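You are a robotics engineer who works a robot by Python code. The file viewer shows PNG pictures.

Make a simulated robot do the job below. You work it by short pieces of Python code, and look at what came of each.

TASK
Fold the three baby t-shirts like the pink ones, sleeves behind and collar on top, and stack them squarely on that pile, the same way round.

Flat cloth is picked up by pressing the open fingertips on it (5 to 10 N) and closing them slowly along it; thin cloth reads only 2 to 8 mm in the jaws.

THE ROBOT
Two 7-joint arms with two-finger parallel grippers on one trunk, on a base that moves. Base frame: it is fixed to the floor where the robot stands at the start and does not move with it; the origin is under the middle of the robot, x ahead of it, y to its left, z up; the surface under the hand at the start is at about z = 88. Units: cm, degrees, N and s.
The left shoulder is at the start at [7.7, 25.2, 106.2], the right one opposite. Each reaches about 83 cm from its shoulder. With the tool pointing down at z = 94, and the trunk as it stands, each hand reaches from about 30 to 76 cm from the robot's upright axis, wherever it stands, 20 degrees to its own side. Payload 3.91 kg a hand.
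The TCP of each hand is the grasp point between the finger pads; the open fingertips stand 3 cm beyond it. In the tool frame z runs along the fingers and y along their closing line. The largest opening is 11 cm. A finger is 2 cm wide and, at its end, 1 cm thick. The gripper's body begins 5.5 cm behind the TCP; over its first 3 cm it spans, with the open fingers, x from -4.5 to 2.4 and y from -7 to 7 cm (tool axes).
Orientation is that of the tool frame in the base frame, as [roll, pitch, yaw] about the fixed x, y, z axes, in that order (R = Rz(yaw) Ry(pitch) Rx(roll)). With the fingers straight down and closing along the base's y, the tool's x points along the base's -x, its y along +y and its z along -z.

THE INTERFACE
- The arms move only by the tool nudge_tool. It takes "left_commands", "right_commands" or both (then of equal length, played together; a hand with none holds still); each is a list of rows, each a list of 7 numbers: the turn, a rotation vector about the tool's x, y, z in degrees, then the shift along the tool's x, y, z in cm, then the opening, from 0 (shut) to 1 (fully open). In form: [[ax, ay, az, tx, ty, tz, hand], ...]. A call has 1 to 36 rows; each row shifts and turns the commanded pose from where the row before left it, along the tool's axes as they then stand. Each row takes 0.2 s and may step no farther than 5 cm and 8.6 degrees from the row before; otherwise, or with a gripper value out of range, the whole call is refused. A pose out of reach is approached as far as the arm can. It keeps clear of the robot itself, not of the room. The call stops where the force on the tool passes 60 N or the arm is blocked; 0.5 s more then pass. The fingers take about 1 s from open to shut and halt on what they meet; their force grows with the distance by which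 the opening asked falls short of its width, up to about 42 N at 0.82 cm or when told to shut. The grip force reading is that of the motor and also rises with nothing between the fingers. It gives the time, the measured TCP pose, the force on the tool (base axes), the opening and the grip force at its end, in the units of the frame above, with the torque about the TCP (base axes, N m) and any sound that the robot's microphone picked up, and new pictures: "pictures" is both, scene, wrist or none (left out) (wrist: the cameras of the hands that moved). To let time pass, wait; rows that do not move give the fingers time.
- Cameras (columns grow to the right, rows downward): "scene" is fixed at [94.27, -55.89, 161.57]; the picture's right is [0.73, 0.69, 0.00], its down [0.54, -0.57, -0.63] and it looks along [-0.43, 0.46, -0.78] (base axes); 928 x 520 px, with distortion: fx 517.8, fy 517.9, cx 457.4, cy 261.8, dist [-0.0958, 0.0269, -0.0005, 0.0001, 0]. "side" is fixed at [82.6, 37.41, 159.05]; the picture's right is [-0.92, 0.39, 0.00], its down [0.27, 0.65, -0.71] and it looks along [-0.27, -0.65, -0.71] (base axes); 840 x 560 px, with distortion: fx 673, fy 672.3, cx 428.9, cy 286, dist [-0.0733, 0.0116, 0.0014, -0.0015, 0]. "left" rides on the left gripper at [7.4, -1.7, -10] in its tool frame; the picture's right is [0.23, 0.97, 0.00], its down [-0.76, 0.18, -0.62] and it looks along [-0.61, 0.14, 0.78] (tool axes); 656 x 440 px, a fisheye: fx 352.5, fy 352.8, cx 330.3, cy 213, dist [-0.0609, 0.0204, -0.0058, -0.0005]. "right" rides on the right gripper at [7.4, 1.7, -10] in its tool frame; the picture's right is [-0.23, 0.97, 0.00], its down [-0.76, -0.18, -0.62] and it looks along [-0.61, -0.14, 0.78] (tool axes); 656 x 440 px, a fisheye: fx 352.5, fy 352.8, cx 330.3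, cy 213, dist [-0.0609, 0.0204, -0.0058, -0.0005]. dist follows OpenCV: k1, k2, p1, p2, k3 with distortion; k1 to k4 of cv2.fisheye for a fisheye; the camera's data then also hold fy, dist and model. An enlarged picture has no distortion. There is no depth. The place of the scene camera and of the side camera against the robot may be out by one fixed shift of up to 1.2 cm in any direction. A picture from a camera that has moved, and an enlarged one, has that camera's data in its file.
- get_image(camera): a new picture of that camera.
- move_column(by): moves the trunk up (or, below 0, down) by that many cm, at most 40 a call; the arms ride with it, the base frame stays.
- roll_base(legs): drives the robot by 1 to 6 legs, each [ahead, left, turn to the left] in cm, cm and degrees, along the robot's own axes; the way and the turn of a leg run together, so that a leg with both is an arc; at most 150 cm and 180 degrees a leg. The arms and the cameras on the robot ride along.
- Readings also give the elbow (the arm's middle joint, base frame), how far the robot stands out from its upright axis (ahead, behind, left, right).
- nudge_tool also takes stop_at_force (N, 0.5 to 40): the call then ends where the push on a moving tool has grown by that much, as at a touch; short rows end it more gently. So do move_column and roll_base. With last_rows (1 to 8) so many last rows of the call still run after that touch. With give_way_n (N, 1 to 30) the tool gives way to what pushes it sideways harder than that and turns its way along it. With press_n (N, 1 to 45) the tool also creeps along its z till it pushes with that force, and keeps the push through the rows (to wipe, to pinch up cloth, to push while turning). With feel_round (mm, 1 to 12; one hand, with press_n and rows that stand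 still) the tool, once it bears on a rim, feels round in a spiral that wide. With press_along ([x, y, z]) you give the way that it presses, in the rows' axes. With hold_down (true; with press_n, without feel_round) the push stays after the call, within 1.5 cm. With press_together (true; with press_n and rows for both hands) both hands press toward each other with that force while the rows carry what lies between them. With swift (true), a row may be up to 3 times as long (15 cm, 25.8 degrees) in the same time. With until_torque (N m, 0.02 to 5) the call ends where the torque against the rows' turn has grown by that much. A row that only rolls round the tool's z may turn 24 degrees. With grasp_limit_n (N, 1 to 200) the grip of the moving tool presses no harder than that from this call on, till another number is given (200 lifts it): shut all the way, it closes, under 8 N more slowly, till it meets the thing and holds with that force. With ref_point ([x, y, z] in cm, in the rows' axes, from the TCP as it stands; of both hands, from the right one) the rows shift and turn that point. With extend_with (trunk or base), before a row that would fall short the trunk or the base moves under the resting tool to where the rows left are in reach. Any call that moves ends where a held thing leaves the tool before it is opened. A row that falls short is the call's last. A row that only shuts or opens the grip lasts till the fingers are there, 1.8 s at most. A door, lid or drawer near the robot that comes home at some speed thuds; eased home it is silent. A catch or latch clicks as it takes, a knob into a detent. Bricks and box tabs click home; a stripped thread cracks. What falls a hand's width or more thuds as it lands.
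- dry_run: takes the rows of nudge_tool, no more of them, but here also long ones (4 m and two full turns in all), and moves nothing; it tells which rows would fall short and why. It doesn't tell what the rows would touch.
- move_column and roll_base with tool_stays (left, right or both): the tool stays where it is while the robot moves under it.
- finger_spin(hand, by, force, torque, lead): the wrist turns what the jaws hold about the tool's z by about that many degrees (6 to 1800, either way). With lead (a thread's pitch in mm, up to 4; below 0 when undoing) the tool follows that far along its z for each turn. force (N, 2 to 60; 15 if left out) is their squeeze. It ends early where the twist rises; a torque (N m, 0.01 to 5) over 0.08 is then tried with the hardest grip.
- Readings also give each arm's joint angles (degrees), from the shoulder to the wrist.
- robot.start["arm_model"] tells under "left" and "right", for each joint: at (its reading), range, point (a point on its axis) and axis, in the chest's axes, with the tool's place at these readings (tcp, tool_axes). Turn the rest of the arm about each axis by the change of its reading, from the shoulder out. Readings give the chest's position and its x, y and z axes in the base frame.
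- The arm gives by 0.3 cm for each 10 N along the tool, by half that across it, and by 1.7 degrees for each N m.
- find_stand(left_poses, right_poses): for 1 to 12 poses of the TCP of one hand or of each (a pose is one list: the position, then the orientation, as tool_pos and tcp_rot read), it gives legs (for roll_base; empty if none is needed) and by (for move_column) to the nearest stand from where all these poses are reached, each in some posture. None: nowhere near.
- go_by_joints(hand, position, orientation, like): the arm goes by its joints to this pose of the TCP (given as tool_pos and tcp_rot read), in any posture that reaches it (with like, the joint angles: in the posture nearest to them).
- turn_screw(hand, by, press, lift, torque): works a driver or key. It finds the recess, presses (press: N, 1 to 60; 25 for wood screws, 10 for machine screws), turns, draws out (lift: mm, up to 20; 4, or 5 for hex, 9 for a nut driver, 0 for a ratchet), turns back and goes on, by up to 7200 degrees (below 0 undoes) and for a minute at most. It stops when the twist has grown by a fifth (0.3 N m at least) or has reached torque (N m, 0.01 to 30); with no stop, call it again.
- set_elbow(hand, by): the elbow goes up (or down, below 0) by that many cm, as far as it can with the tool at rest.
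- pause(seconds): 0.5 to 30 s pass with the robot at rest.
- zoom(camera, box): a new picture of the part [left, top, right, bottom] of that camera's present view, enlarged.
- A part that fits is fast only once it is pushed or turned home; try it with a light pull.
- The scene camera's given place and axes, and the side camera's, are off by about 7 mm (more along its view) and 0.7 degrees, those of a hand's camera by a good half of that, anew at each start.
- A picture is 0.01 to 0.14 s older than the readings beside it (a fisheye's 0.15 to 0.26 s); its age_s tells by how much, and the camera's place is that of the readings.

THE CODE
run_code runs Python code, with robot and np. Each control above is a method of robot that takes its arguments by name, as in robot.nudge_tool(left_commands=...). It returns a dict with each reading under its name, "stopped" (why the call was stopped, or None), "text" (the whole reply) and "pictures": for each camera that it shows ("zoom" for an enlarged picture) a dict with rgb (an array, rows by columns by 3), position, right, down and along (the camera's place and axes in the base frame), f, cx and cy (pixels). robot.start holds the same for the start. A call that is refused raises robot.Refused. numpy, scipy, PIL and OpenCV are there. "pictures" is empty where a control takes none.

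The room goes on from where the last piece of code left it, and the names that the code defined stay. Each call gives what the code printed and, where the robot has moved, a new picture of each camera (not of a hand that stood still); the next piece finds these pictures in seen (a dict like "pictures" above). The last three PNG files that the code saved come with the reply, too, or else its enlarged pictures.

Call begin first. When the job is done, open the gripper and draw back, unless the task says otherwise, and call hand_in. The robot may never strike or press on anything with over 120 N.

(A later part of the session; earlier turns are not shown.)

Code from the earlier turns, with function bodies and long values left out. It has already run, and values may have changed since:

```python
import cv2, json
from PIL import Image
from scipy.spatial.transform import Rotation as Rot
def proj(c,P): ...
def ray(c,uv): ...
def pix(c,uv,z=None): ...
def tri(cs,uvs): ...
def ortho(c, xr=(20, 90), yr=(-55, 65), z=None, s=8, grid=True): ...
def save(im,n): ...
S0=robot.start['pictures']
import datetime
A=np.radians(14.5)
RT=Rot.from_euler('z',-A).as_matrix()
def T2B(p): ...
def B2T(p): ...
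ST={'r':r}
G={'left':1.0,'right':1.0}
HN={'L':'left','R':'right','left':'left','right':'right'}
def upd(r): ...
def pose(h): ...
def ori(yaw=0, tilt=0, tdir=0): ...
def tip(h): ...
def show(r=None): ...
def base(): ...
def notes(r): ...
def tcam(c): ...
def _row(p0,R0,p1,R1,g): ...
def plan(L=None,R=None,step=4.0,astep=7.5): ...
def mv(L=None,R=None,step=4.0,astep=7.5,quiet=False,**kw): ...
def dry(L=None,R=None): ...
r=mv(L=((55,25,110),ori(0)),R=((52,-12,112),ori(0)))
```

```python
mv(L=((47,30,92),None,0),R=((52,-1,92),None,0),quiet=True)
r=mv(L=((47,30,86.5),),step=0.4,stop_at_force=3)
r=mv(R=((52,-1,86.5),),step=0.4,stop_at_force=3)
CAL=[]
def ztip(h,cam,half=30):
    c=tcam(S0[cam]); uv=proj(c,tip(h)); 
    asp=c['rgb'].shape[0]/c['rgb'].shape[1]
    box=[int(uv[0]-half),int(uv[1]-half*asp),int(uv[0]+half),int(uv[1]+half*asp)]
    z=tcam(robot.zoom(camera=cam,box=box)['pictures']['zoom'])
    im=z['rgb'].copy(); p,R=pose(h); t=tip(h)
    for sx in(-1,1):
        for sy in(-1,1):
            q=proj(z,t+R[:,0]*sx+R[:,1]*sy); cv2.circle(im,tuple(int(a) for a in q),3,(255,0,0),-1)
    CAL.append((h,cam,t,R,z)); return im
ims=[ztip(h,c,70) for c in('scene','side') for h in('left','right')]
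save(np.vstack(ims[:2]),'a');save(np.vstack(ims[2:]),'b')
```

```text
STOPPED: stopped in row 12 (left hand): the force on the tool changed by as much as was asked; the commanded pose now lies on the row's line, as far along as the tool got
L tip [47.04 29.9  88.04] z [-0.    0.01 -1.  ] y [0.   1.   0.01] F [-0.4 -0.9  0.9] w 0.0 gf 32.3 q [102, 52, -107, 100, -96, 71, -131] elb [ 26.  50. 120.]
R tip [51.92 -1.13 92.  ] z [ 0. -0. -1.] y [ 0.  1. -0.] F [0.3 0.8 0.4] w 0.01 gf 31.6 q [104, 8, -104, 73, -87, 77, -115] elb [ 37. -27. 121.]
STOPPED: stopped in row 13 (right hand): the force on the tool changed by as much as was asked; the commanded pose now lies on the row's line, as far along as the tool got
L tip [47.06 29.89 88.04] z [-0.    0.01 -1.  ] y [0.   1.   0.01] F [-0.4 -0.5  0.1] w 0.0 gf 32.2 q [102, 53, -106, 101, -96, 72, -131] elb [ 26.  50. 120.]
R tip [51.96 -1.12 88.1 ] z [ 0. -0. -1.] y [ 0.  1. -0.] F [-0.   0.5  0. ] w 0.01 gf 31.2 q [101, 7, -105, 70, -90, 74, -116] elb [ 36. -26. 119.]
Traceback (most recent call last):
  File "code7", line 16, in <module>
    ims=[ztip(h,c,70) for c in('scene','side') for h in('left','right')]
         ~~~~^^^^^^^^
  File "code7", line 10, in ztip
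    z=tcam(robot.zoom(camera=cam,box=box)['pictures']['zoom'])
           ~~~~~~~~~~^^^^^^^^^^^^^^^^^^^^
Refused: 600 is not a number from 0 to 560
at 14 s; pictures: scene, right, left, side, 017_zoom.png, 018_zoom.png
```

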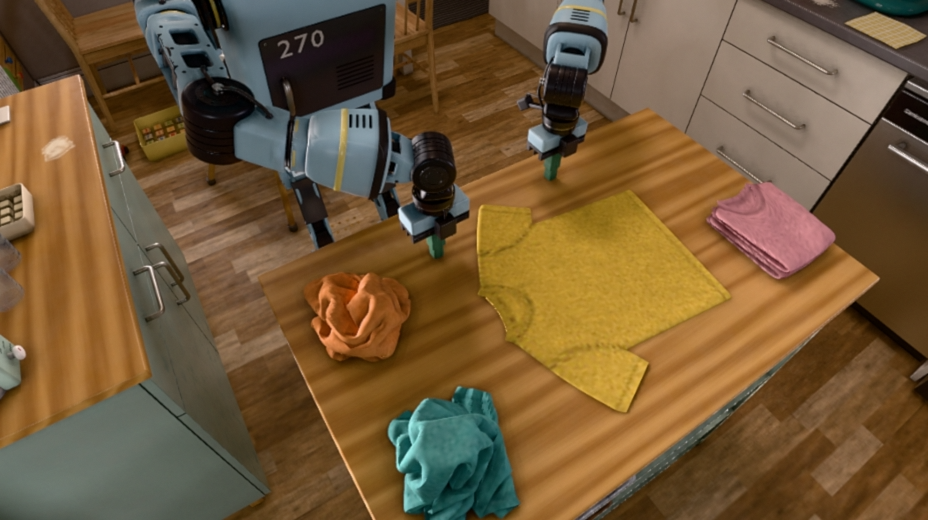

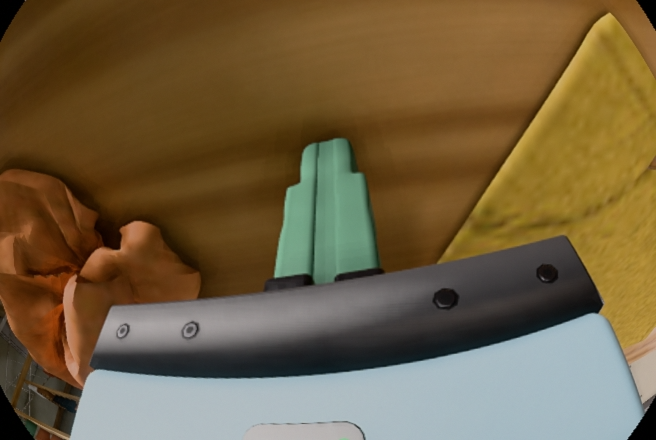

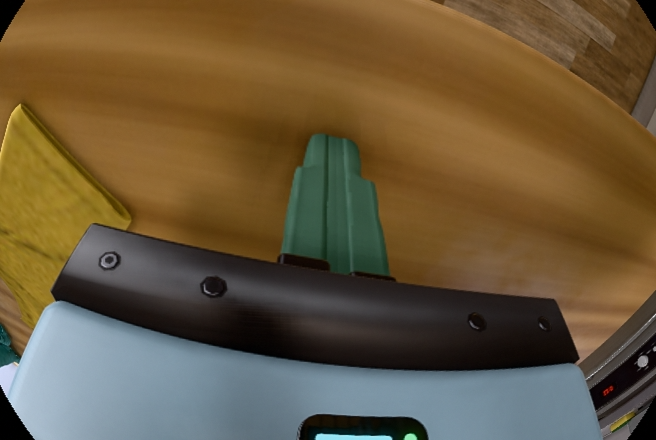

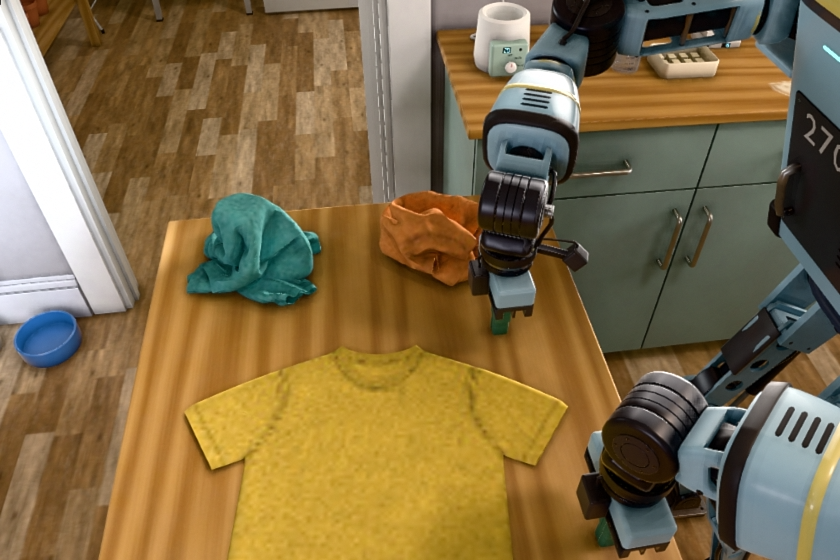

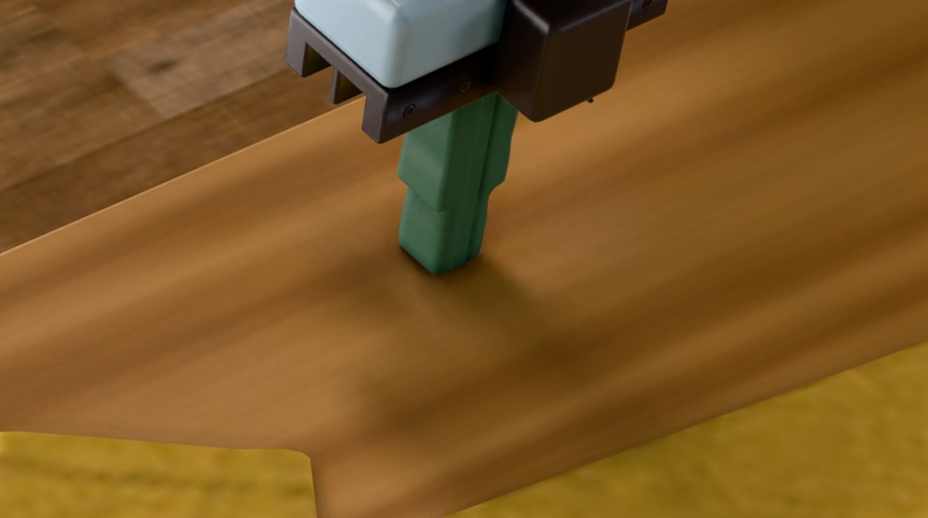

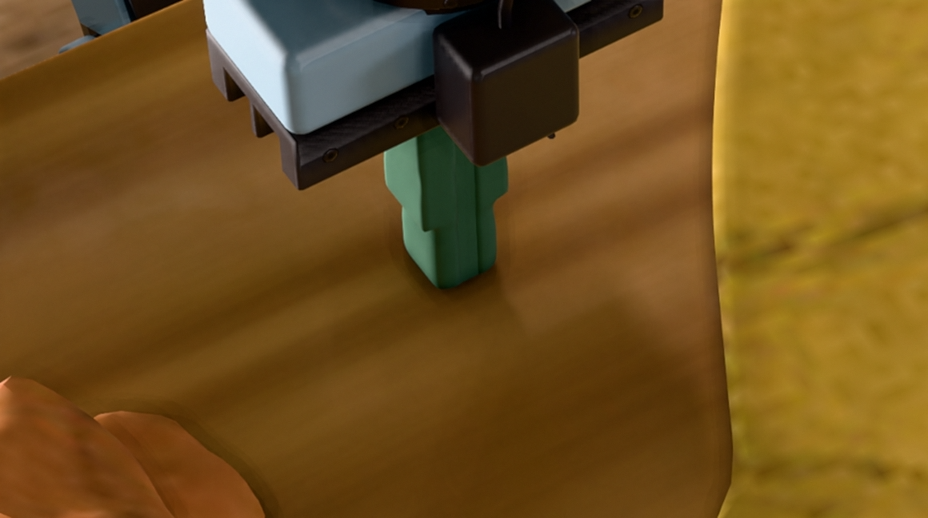

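```python
import os; print(sorted(os.listdir('.')))
print(pix(CAL[0][4],[(436,276),(399,245),(482,254)]).round(2),CAL[0][2])
print(pix(CAL[1][4],[(443,291),(404,249),(496,268)]).round(2),CAL[1][2])
sc,sd=tcam(S0['scene']),tcam(S0['side'])
print('knees',tri([sc,sd],[(312,205),(690,400)]),tri([sc,sd],[(378,178),(745,500)]))
im=ztip('right','side',70); save(im,'a')
z=robot.zoom(camera='side',box=[535,466,675,560]); zL=tcam(z['pictures']['zoom']); save(zL['rgb'],'b')
print(Image.open('017_zoom.png').info)
```

```text
['.link', '.mark', '.new', '.shown', 'now.json', 'o_left.png', 'o_scene.png', 'o_side.png', 'pics', 'printed.txt']
[[46.94 28.8  88.  ]
 [45.14 28.71 88.  ]
 [46.9  30.72 88.  ]] [47.06348314 29.89241766 88.04004569]
[[52.5  -2.15 88.  ]
 [50.6  -2.31 88.  ]
 [52.57 -0.47 88.  ]] [51.95983521 -1.12242844 88.10000914]
knees (array([ 8.60159934, -9.3961747 , 62.41353356]), [6.550562659548181, 6.550562659548183]) (array([ 6.96376098, 10.54774055, 61.17431474]), [6.426899266898893, 6.4268992668989])
Traceback (most recent call last):
  File "code8", line 9, in <module>
    print(Image.open('017_zoom.png').info)
          ~~~~~~~~~~^^^^^^^^^^^^^^^^
FileNotFoundError: [Errno 2] No such file or directory: '017_zoom.png'
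at 14 s; pictures: a.png, b.png
```

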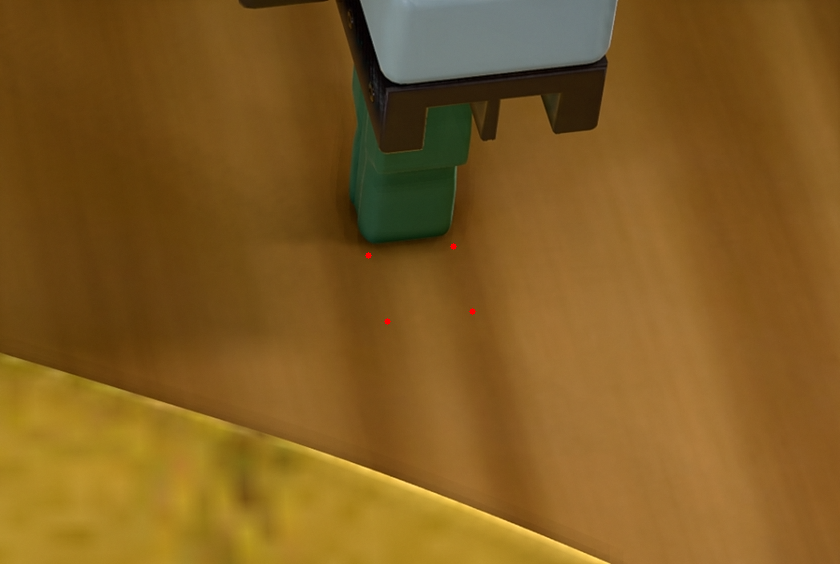

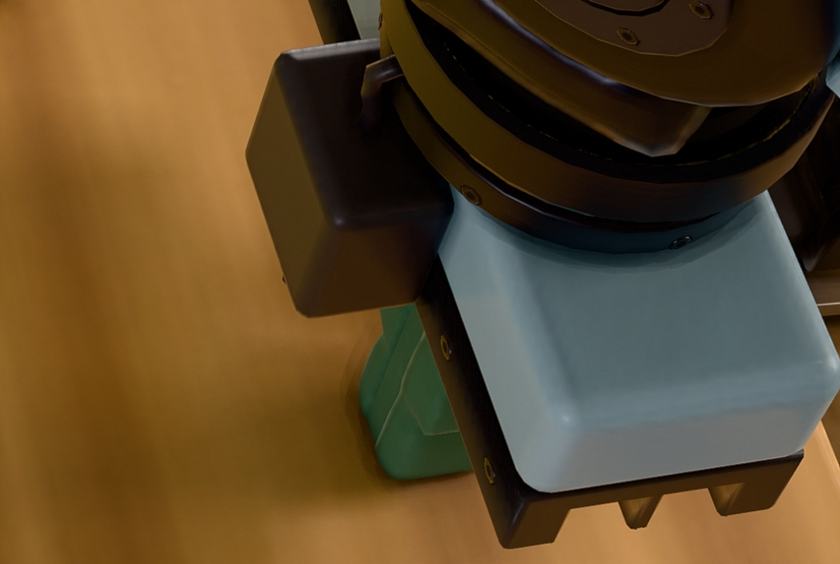

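```python
CAL.append(('left','side',tip('left'),pose('left')[1],zL))
mv(L=((47,28,103),),R=((47,-12,103),),quiet=True)
r=upd(robot.roll_base(legs=[[13,19,0]])); show(); base(); notes(r)
def zoomat(cam,P,half=70,c=None):
    c=c or tcam(S0[cam]); uv=proj(c,P); H,W=c['rgb'].shape[:2]; hh=half*H/W
    x0=int(np.clip(uv[0]-half,0,W-2*half)); y0=int(np.clip(uv[1]-hh,0,H-2*hh))
    return tcam(robot.zoom(camera=cam,box=[x0,y0,x0+int(2*half),y0+int(2*hh)])['pictures']['zoom'])
CAL2=[]
def grab(h,cam):
    z=zoomat(cam,tip(h),70); CAL2.append((h,cam,tip(h),pose(h)[1],z))
mv(L=((58,56,90),),R=((76,2,90),)); grab('left','scene');grab('right','scene');grab('right','side')
```

```text
L tip [ 59.85  46.98 103.09] z [-0.    0.01 -1.  ] y [-0.    1.    0.01] F [0.1 0.  0.3] w 0.0 gf 33.0 q [116, 53, -98, 105, -84, 88, -129] elb [ 38.  69. 126.]
R tip [ 59.91   7.02 103.02] z [ 0. -0. -1.] y [ 0.  1. -0.] F [0.2 0.5 0.3] w 0.01 gf 31.5 q [116, 30, -99, 100, -82, 85, -111] elb [ 46. -20. 127.]
base(T) [12.6 18.9] head -0.2 chest [ 14.4  18.9 122.8] [0.9305, -0.2425, -0.2746] trunk [-47.6, 3.8] out [52.0, 28.0, 57.3, 46.0]
L tip [57.99 55.88 90.07] z [-0.    0.01 -1.  ] y [-0.    1.    0.01] F [ 1.  -0.   0.5] w 0.0 gf 32.4 q [104, 64, -106, 103, -95, 74, -140] elb [ 34.  73. 121.]
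R tip [76.03  1.84 89.9 ] z [ 0. -0. -1.] y [ 0.  1. -0.] F [ 0.   0.6 -0.1] w 0.01 gf 31.9 q [100, 14, -100, 46, -86, 78, -148] elb [ 49. -12. 118.]
at 20 s; pictures: scene, right, left, side, 025_zoom.png, 026_zoom.png, 027_zoom.png
```

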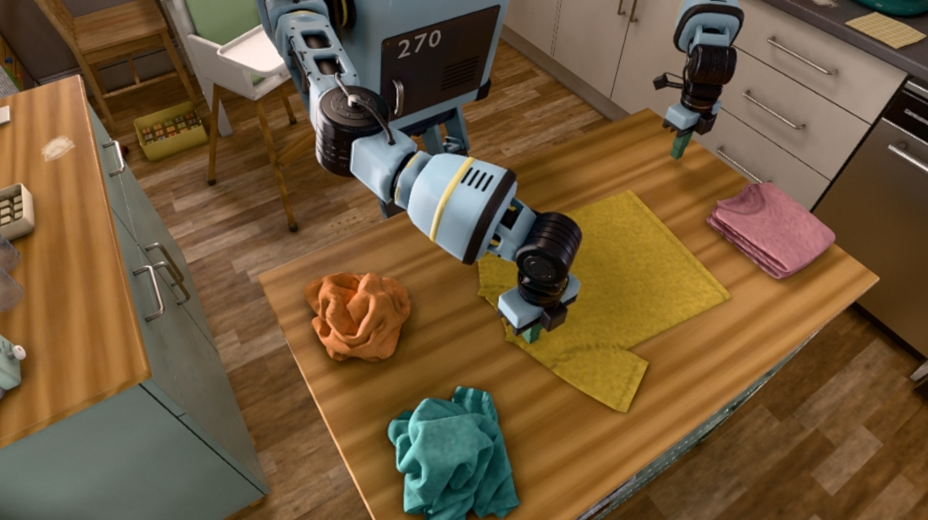

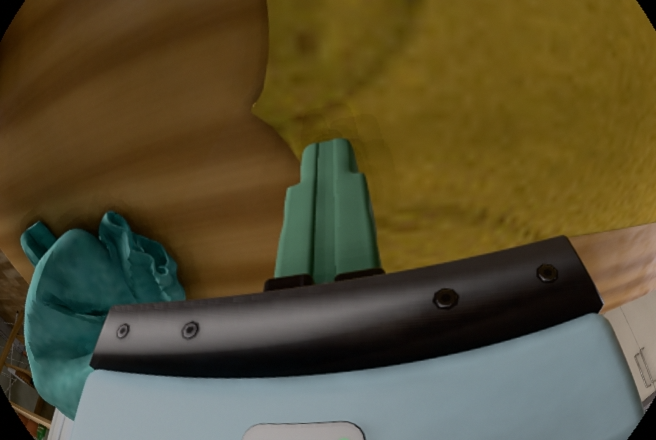

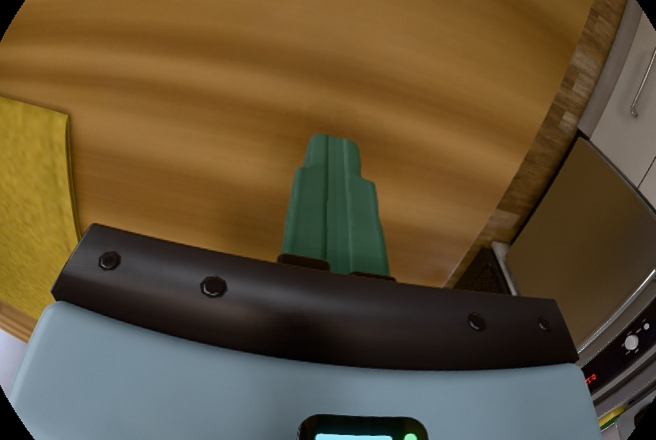

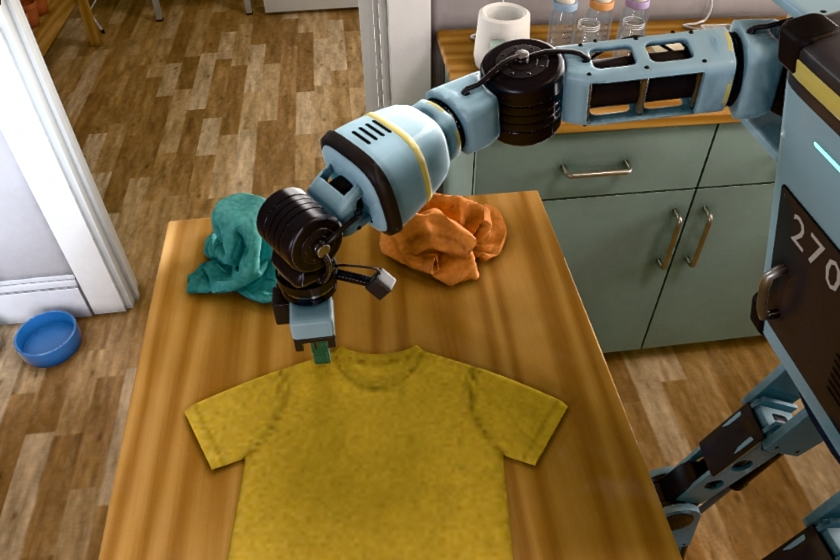

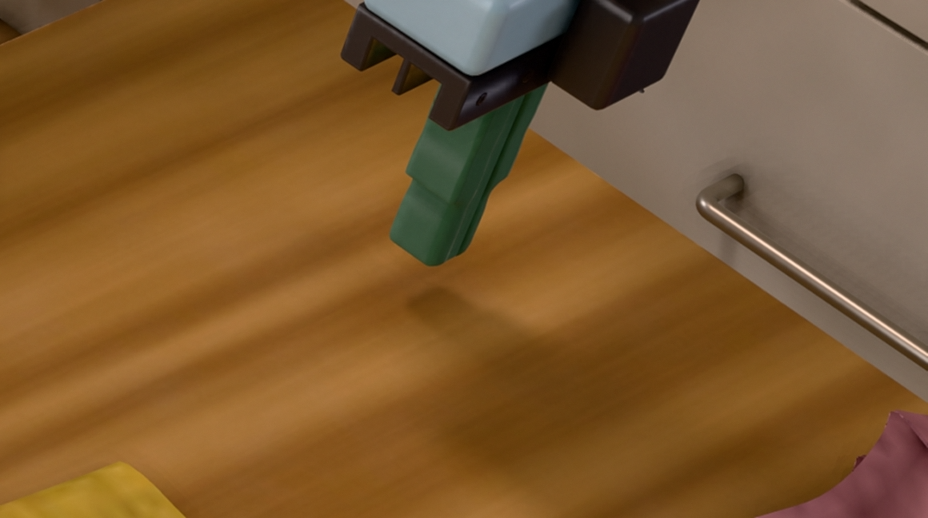

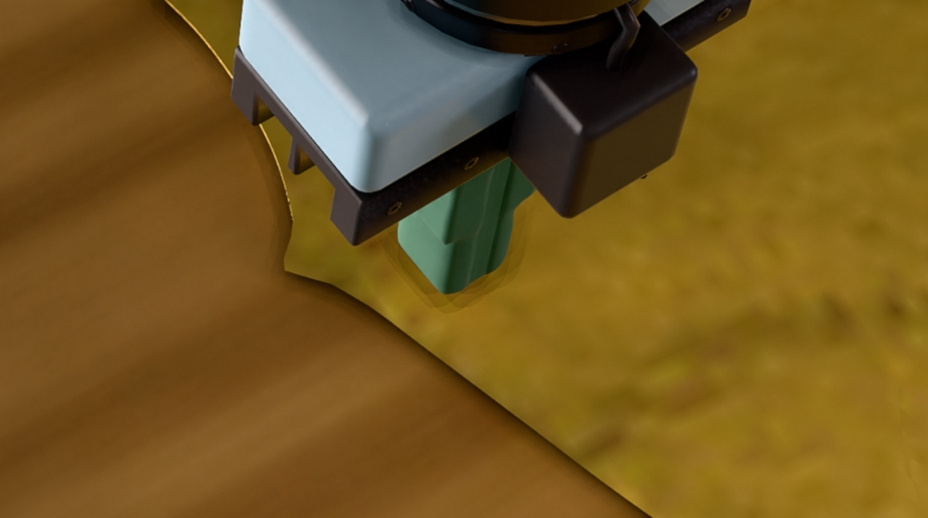

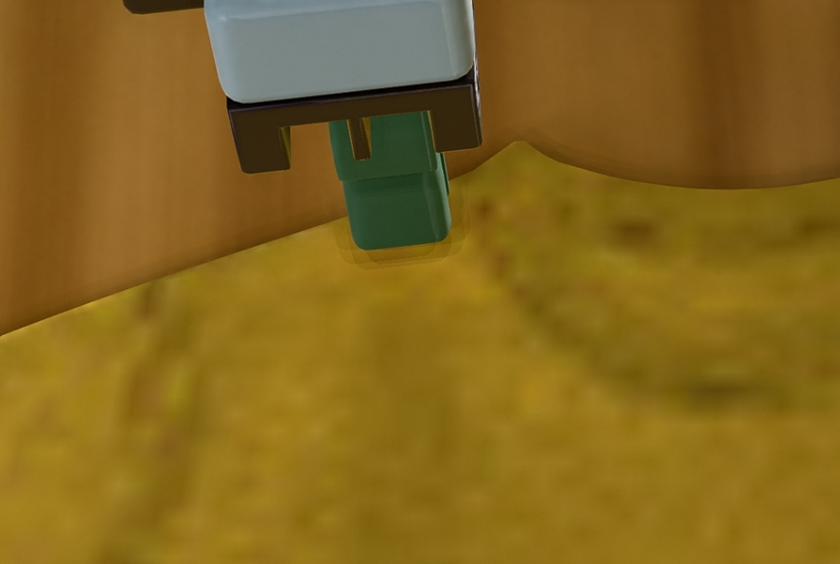

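```python
WV=[tcam(seen['left']),tcam(seen['right'])]
mv(L=[((58,45,97),),((77,38,91),)],R=[((70,2,100),),((62,0,112),)],quiet=True); grab('left','scene');grab('right','scene');grab('right','side')
```

```text
at 22 s; pictures: scene, right, left, side, 030_zoom.png, 031_zoom.png, 032_zoom.png
```

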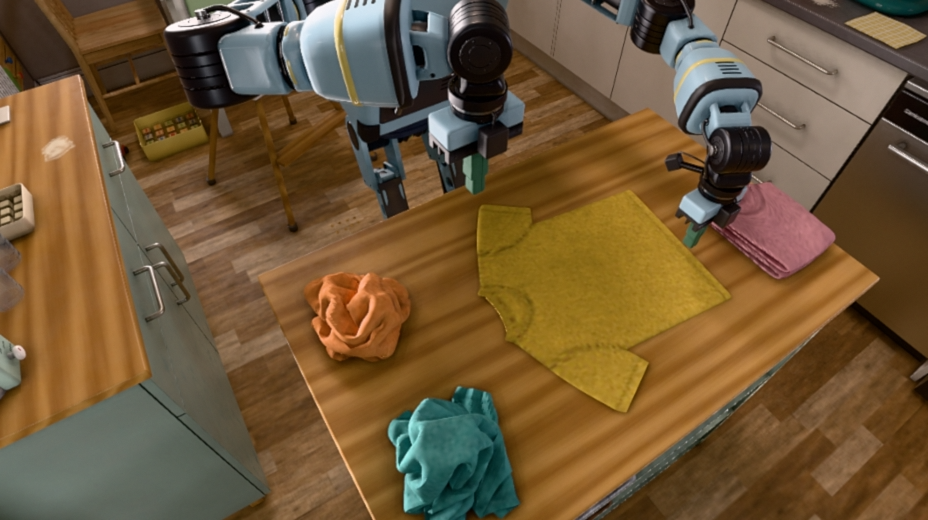

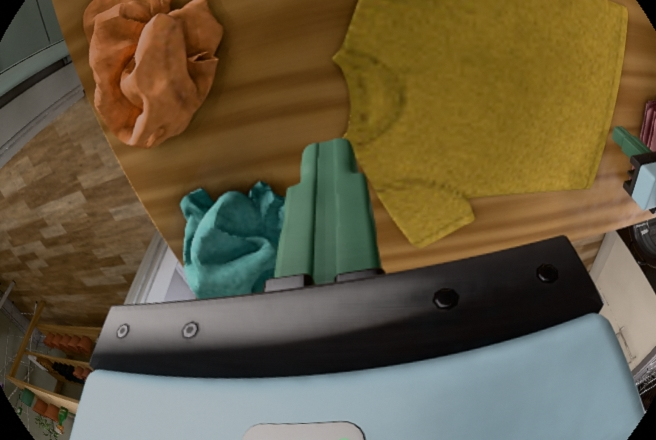

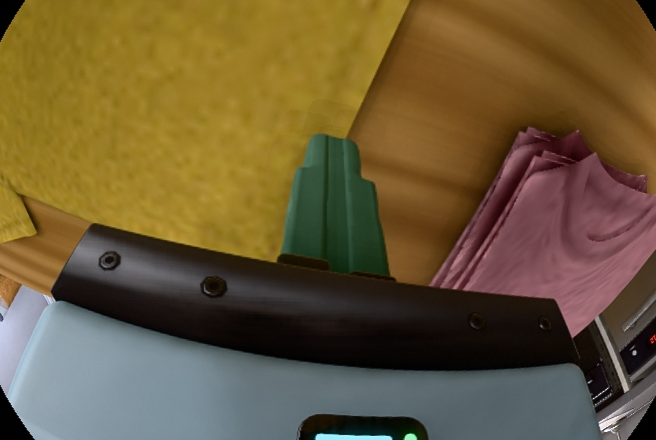

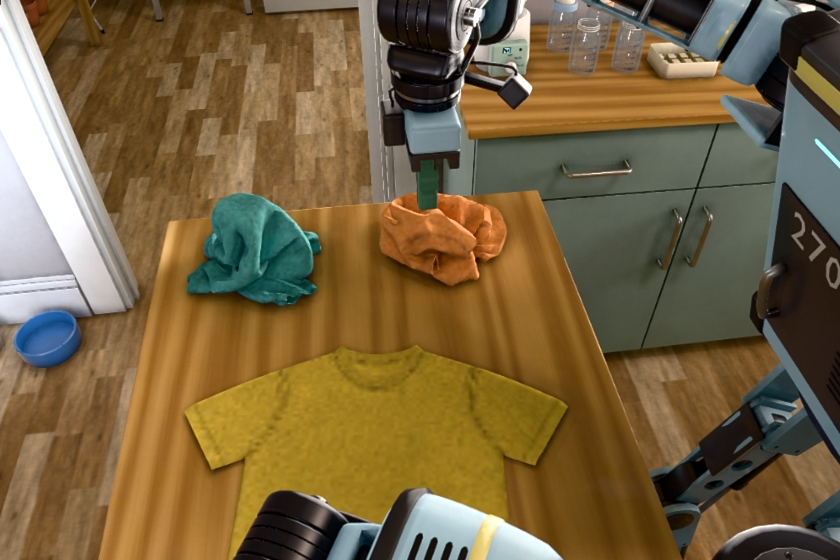

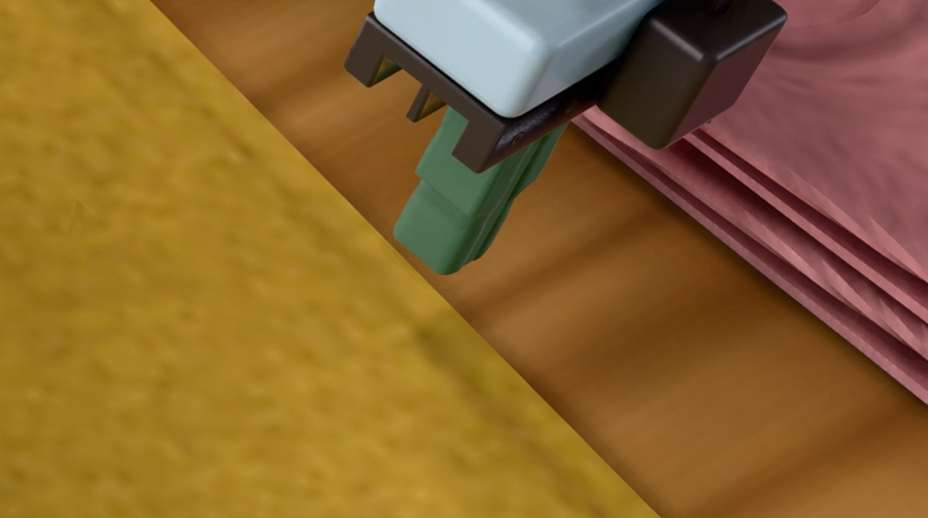

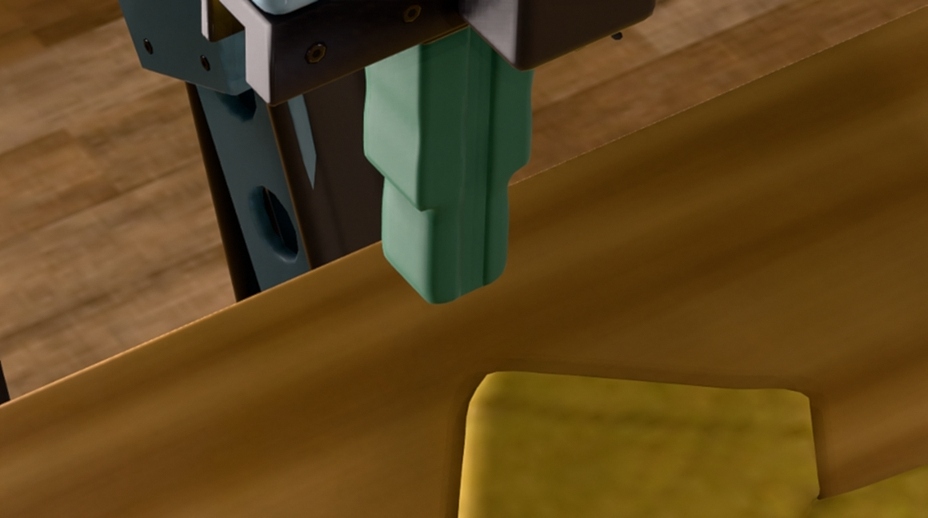

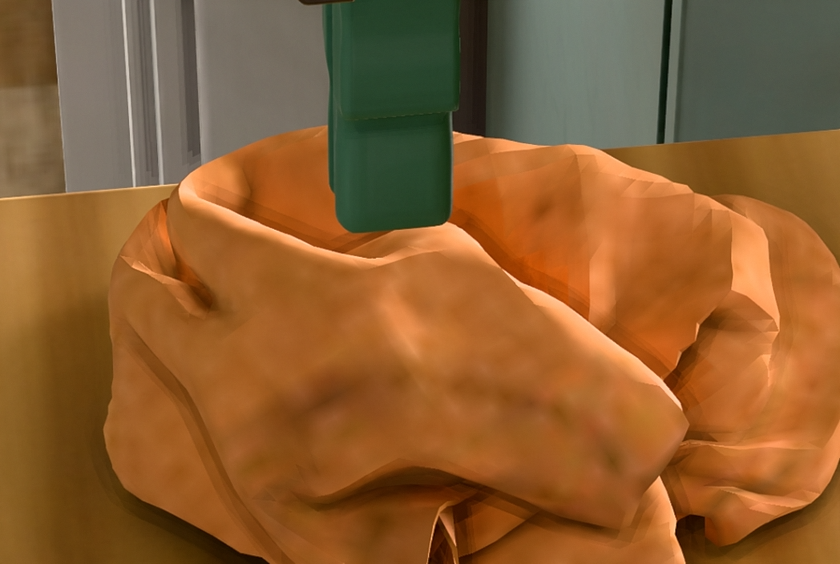

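```python
from scipy.optimize import least_squares
WV+=[tcam(seen['left']),tcam(seen['right'])]
def corr(c,x):
    d=dict(c); Rr=Rot.from_rotvec(np.radians(x[3:6])).as_matrix(); d['position']=c['position']+x[:3]
    for k in('right','down','along'): d[k]=Rr@c[k]
    return d
cs=np.array([-.92,-.92,0]); 
obs=[(CAL[0],(436,276),cs),(CAL[1],(443,291),cs),(CAL2[0],(434,268),cs),(CAL2[1],(448,296),cs),(CAL2[3],(446,277),cs),(CAL2[4],(437,306),cs),
     (CAL[2],(408,240),np.array([0,.95,0])),(CAL[3],(392,481),np.array([-.92,.92,0])),(CAL2[2],(405,247),np.array([0,.95,0])),(CAL2[5],(396,230),np.array([0,.95,0]))]
pairs=[((260,278),(538,191),88),((481,205),(568,406),88.3),((627,413),(184,411),88.3),((478,293),(417,345),88.3),((506,340),(341,346),88.3),((531,208),(536,466),88.3),((649,363),(211,470),88.3)]
def res(x):
    X={'scene':x[:6],'side':x[6:12]};o=[]
    for (h,cam,t,R,z),uv,off in obs:
        P=t+R@off; o+=list((pix(corr(z,X[cam]),[uv],P[2])[0]-P)[:2]/0.12)
    for a,b,z in pairs:
        o+=list((pix(corr(sc,X['scene']),[a],z)[0]-pix(corr(sd,X['side']),[b],z)[0])[:2]/0.25)
    return np.r_[o,x/np.array([1,1,1,.6,.6,.6]*2)]
s=least_squares(res,np.zeros(12)); print(s.x.round(2)); print((s.fun[:20]*.12).reshape(-1,2).round(2).tolist(),(s.fun[20:34]*.25).reshape(-1,2).round(2).tolist())
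CX={'scene':s.x[:6],'side':s.x[6:]}
def cam(name,pic=None):
    p=pic if pic is not None else robot.get_image(camera=name)['pictures'][name]
    c=tcam(p); return corr(c,CX[name]) if name in CX else c
SC,SD=cam('scene',S0['scene']),cam('side',S0['side'])
def zm(name,box): return cam(name,robot.zoom(camera=name,box=[int(b) for b in box])['pictures']['zoom'])
def zat(name,P,half=70):
    c={'scene':SC,'side':SD}.get(name) or cam(name); uv=proj(c,P); H,W=c['rgb'].shape[:2]; hh=half*H/W
    x0=int(np.clip(uv[0]-half,0,W-2*half)); y0=int(np.clip(uv[1]-hh,0,H-2*hh))
    return zm(name,[x0,y0,x0+2*half,y0+2*hh])
print('table',pix(SC,[(260,278),(649,108),(880,279)]).round(1),pix(SD,[(538,191),(168,221)]).round(1))
print('check',pix(SC,[(630,190),(506,340),(478,293),(731,296)],88.3).round(1), pix(WV[0],[(69,115)],88.3).round(1),pix(WV[1],[(252,107)],88.3).round(1),pix(WV[3],[(332,58),(627,8),(591,189)],88.3).round(1), pix(tcam(S0['left']),[(424,202)],88.3))
save(ortho(SC,xr=(35,105),yr=(-35,70),s=9,z=88.2),'a')
save(ortho(SD,xr=(35,105),yr=(-35,70),s=9,z=88.2),'b')
```

```text
[-0.16 -0.04  0.43 -0.4  -0.12 -0.78 -0.74  1.01 -0.98  0.2  -0.41 -0.01]
[[-0.13, -0.05], [-0.01, 0.06], [0.08, -0.03], [0.05, -0.02], [0.07, -0.02], [-0.01, 0.01], [0.09, 0.06], [-0.14, -0.04], [0.0, 0.04], [0.02, -0.01]] [[0.53, -0.07], [-0.23, -0.03], [0.04, 0.04], [-0.16, 0.03], [-0.07, -0.06], [-0.17, 0.31], [-0.09, 0.02]]
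table [[ 39.1 -30.9  88. ]
 [ 40.6  66.5  88. ]
 [102.1  65.2  88. ]] [[ 38.6 -30.9  88. ]
 [100.7 -32.4  88. ]]
check [[59.2 41.1 88.3]
 [73.6 -1.2 88.3]
 [63.4  0.2 88.3]
 [88.5 37.3 88.3]] [[58.6 41.  88.3]] [[73.4 -1.  88.3]] [[63.1 -0.  88.3]
 [58.5 40.9 88.3]
 [88.  37.  88.3]] [[59.1534841  41.13146616 88.3       ]]
at 22 s; pictures: a.png, b.png
```

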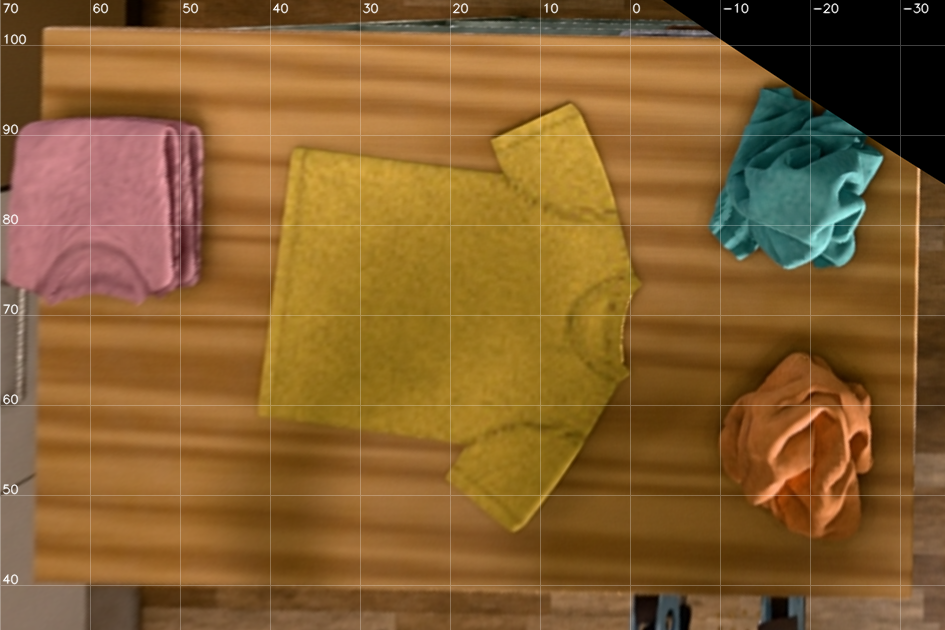

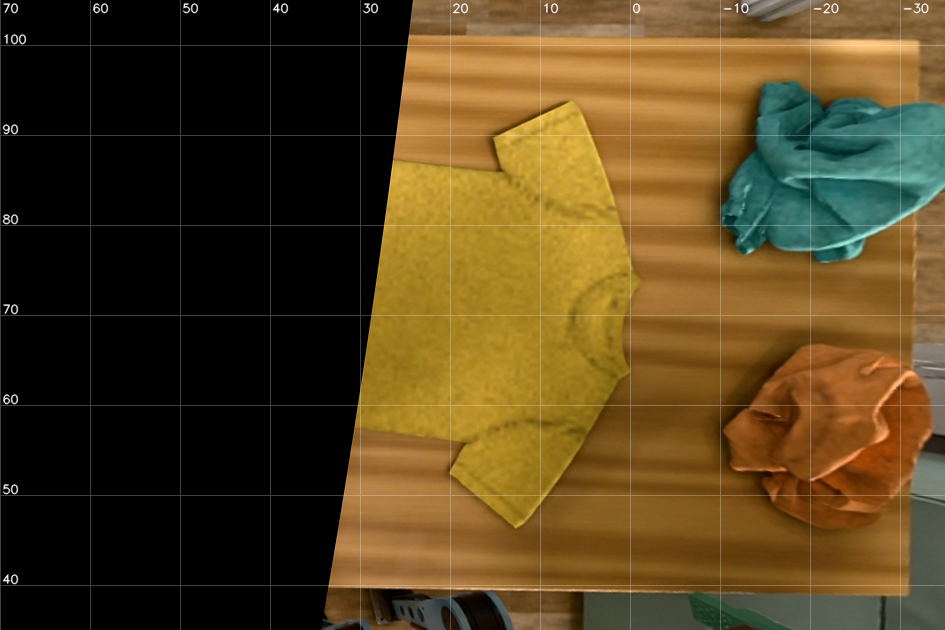

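```python
mv(L=[((72,40,104),None,1),((70,56,101),ori(0,25,0),1)],R=[((55,-5,112),None,1),((55,-5,112),)])
PV=[cam('left')]
z=zat('left',(82,56,91),130); PV.append(z); save(z['rgb'],'a')
mv(L=((76,56,108),ori(0,-15,0),1))
z=zat('left',(82,56,91),130); PV.append(z); save(z['rgb'],'b')
PV.append(zat('scene',(82,56,90),80)); save(PV[-1]['rgb'],'c')
```

```text
L tip [ 69.87  56.13 101.19] z [ 0.43 -0.01 -0.9 ] y [ 0.  1. -0.] F [-0.8 -0.4 -0.3] w 11.02 gf 0.1 q [110, 63, -98, 100, -105, 66, -139] elb [ 34.  72. 123.]
R tip [ 55.04  -4.99 111.91] z [-0. -0. -1.] y [ 0.  1. -0.] F [-0.9  0.4  0.2] w 11.0 gf 0.1 q [127, 51, -95, 112, -74, 95, -118] elb [ 38. -30. 130.]
  !! left off by 1.8 cm 7.1 deg
L tip [ 74.92  55.86 106.58] z [-0.14  0.   -0.99] y [-0.01  1.    0.  ] F [-0.3 -0.6  0. ] w 11.02 gf 0.0 q [113, 27, -94, 34, -85, 102, -172] elb [ 47.  56. 126.]
R tip [ 55.03  -4.95 111.93] z [-0. -0. -1.] y [ 0.  1. -0.] F [-0.2 -0.9  0.1] w 11.0 gf 0.0 q [127, 51, -95, 113, -74, 96, -118] elb [ 38. -30. 130.]
at 26 s; pictures: scene, right, left, side, a.png, b.png, c.png
```

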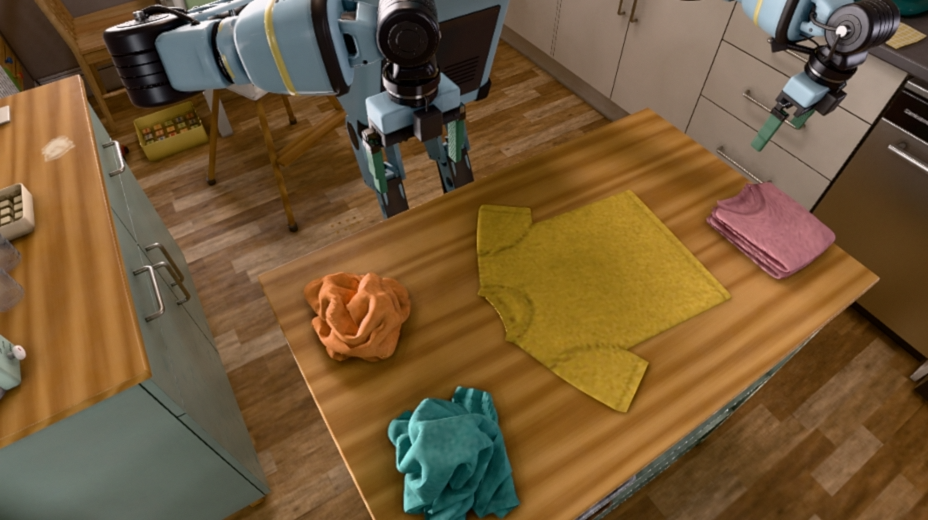

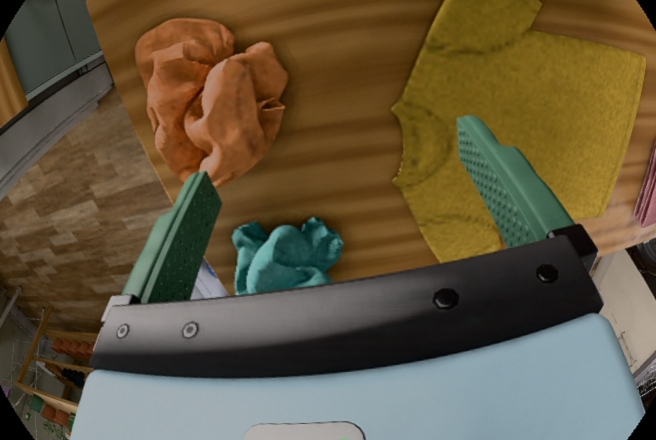

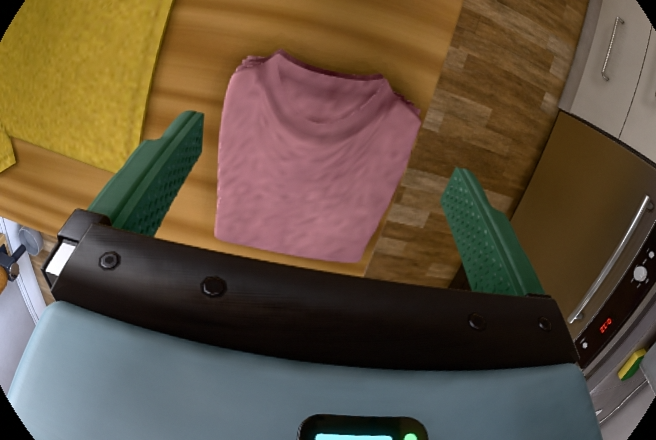

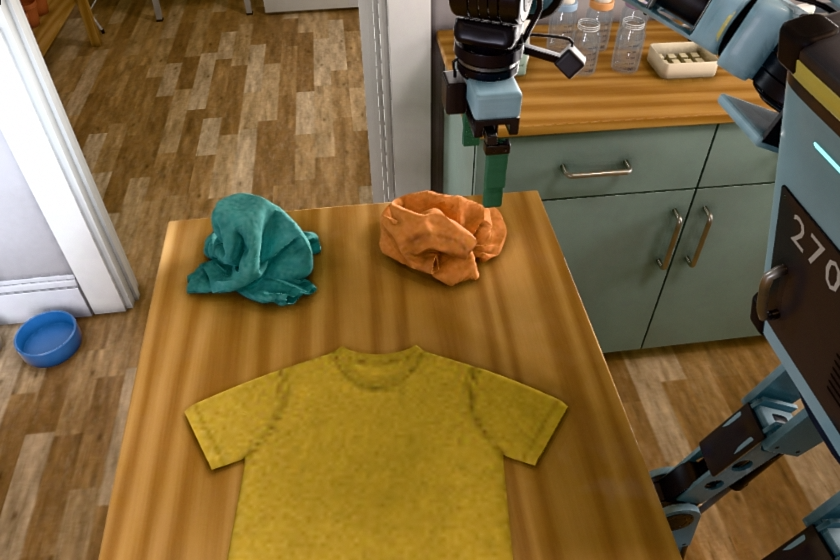

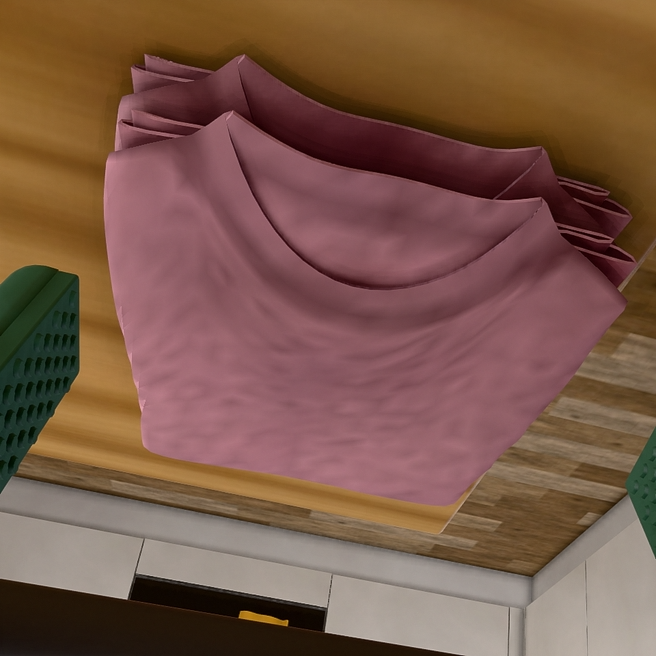

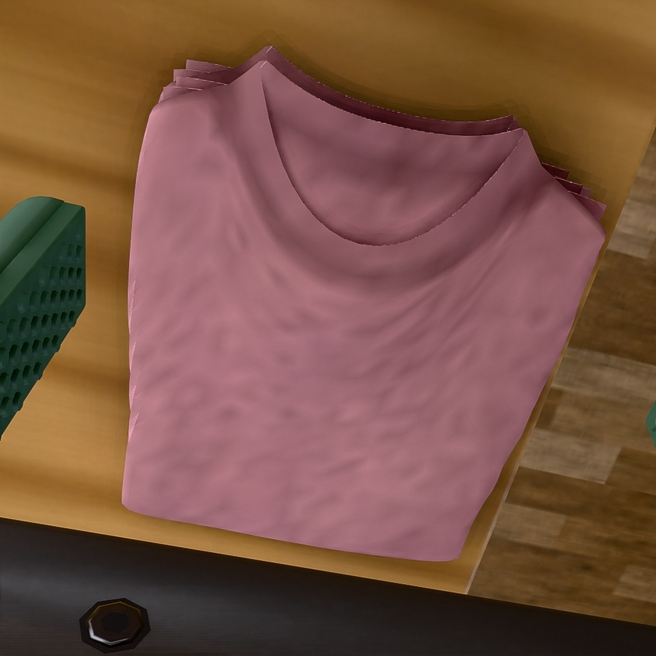

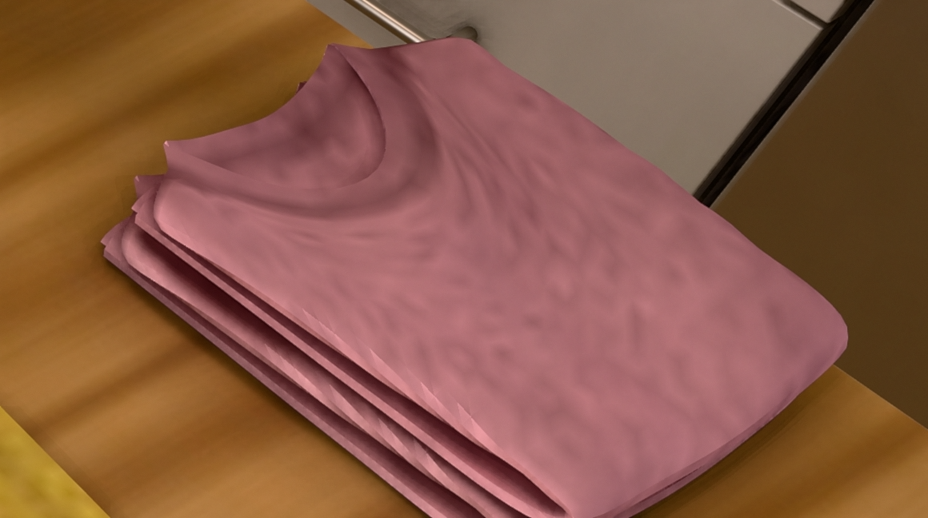

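```python
for n,a,b in [('collarR',(231,110),(265,61)),('collarL',(542,198),(524,128)),('shR',(107,155),(152,107)),('shL',(626,300),(604,233)),('farR',(145,448),(124,505)),('farL',(455,505),(458,560)),('hemR',(146,54),(187,60)),('hemL',(609,190),(569,170)),('collar low',(243,54),(270,46)),('neck',(385,290),(375,244))]:
    p,e=tri(PV[1:3],[a,b]); print(n,p.round(1),np.round(e,2))
print(tri(PV[1:4],[(231,110),(265,61),(166,141)]),tri(PV[1:4],[(542,198),(524,128),(330,44)]))
save(np.hstack([ortho(PV[2],xr=(66,96),yr=(42,70),z=92,s=18),ortho(PV[3],xr=(66,96),yr=(42,70),z=92,s=18)]),'a')
```

```text
collarR [72.4 51.4 91.1] [0.02 0.02]
collarL [72.4 60.4 91.4] [0.06 0.06]
shR [74.6 47.9 91.4] [0.02 0.02]
shL [75.1 64.5 91.7] [0.04 0.04]
farR [91.  48.1 91.8] [0.04 0.04]
farL [91.1 63.5 91.6] [0.05 0.05]
hemR [73.2 48.4 88.5] [0.01 0.01]
hemL [73.7 63.3 88.6] [0.07 0.07]
collar low [72.  51.3 89.1] [0.01 0.01]
neck [77.5 56.6 91.4] [0.25 0.25]
(array([72.45118396, 51.38530021, 90.94839756]), [0.042577495276766054, 0.07612093563527751, 0.08444849909809488]) (array([72.48951434, 60.5136957 , 91.19981387]), [0.07671557626454029, 0.1201990794656851, 0.07346723205955978])
at 26 s; pictures: a.png
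```

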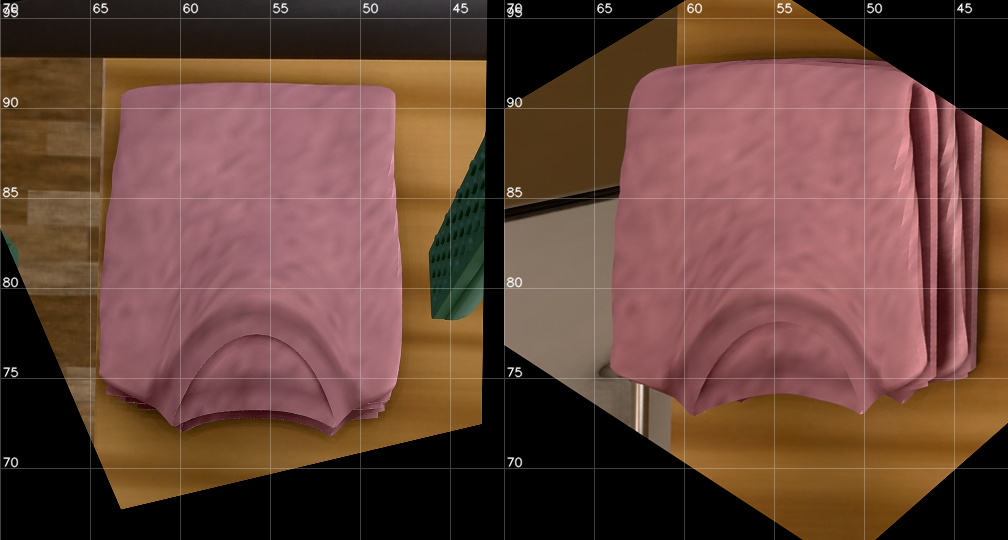

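```python
mv(L=((58,35,108),ori(0)),R=((56,-8,108),),quiet=True)
r=upd(robot.roll_base(legs=[[3,-6,0]])); base(); notes(r)
mv(L=[((57,25,106),ori(86)),((57,22,104),ori(172))],R=[((62,-10,108),ori(-94)),((66,-8,106),ori(-188))])
c0=np.array([68.5,-0.5]);d_=np.array([.134,.991]);e_=np.array([.991,-.134])
pL=c0+d_*4.8-e_*11;pR=c0+d_*4.8+e_*11;print(pL,pR)
def pair(c,ang,w,z):  # centre, heading of the left->right normal
    a=np.radians(ang);n=np.array([-np.sin(a),np.cos(a)]); return (*(np.array(c)+n*w/2),z),(*(np.array(c)-n*w/2),z)
WL=[((*pL,95),ori(172)),((*pL,88),)];WR=[((*pR,95),ori(-188)),((*pR,88),)]
for c,ang,z in[((68,10),82,100),((63,18),60,114),((56,20),30,124),((48,20),0,126),((39,20),0,120),((60,20),0,102),((78,20),0,90)]:
    a,b=pair(c,ang,22,z);WL.append((a,ori(90+ang)));WR.append((b,ori(-270+ang)))
dry(WL,WR)
```

```text
base(T) [15.9 13. ] head 0.0 chest [ 17.4  12.7 122.9] [0.9306, -0.2423, -0.2744] trunk [-47.7, 3.8] out [49.8, 28.0, 49.9, 57.8]
L tip [ 56.92  22.   104.03] z [ 0. -0. -1.] y [-0.13 -0.99  0.  ] F [0.3 0.5 0.1] w 11.02 gf 0.1 q [116, 30, -94, 112, -82, 87, 73] elb [ 49.  52. 127.]
R tip [ 65.89  -7.73 106.22] z [ 0.  0. -1.] y [-0.14 -0.99 -0.  ] F [-0.1  0.7  0.1] w 11.0 gf 0.1 q [127, 39, -108, 96, -75, 83, 62] elb [ 45. -31. 131.]
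[58.2422  5.7308] [80.0442  2.7828]
right hand would fall short: row 10 (row 10: joint 1, 7 at its end (1 is at the shoulder); short by 0.6 cm and 0.0 degrees; another posture of the arm reaches the last pose; with extend_with the robot looks for a place from which the rows are in reach)
at 35 s; pictures: scene, right, left, side
```

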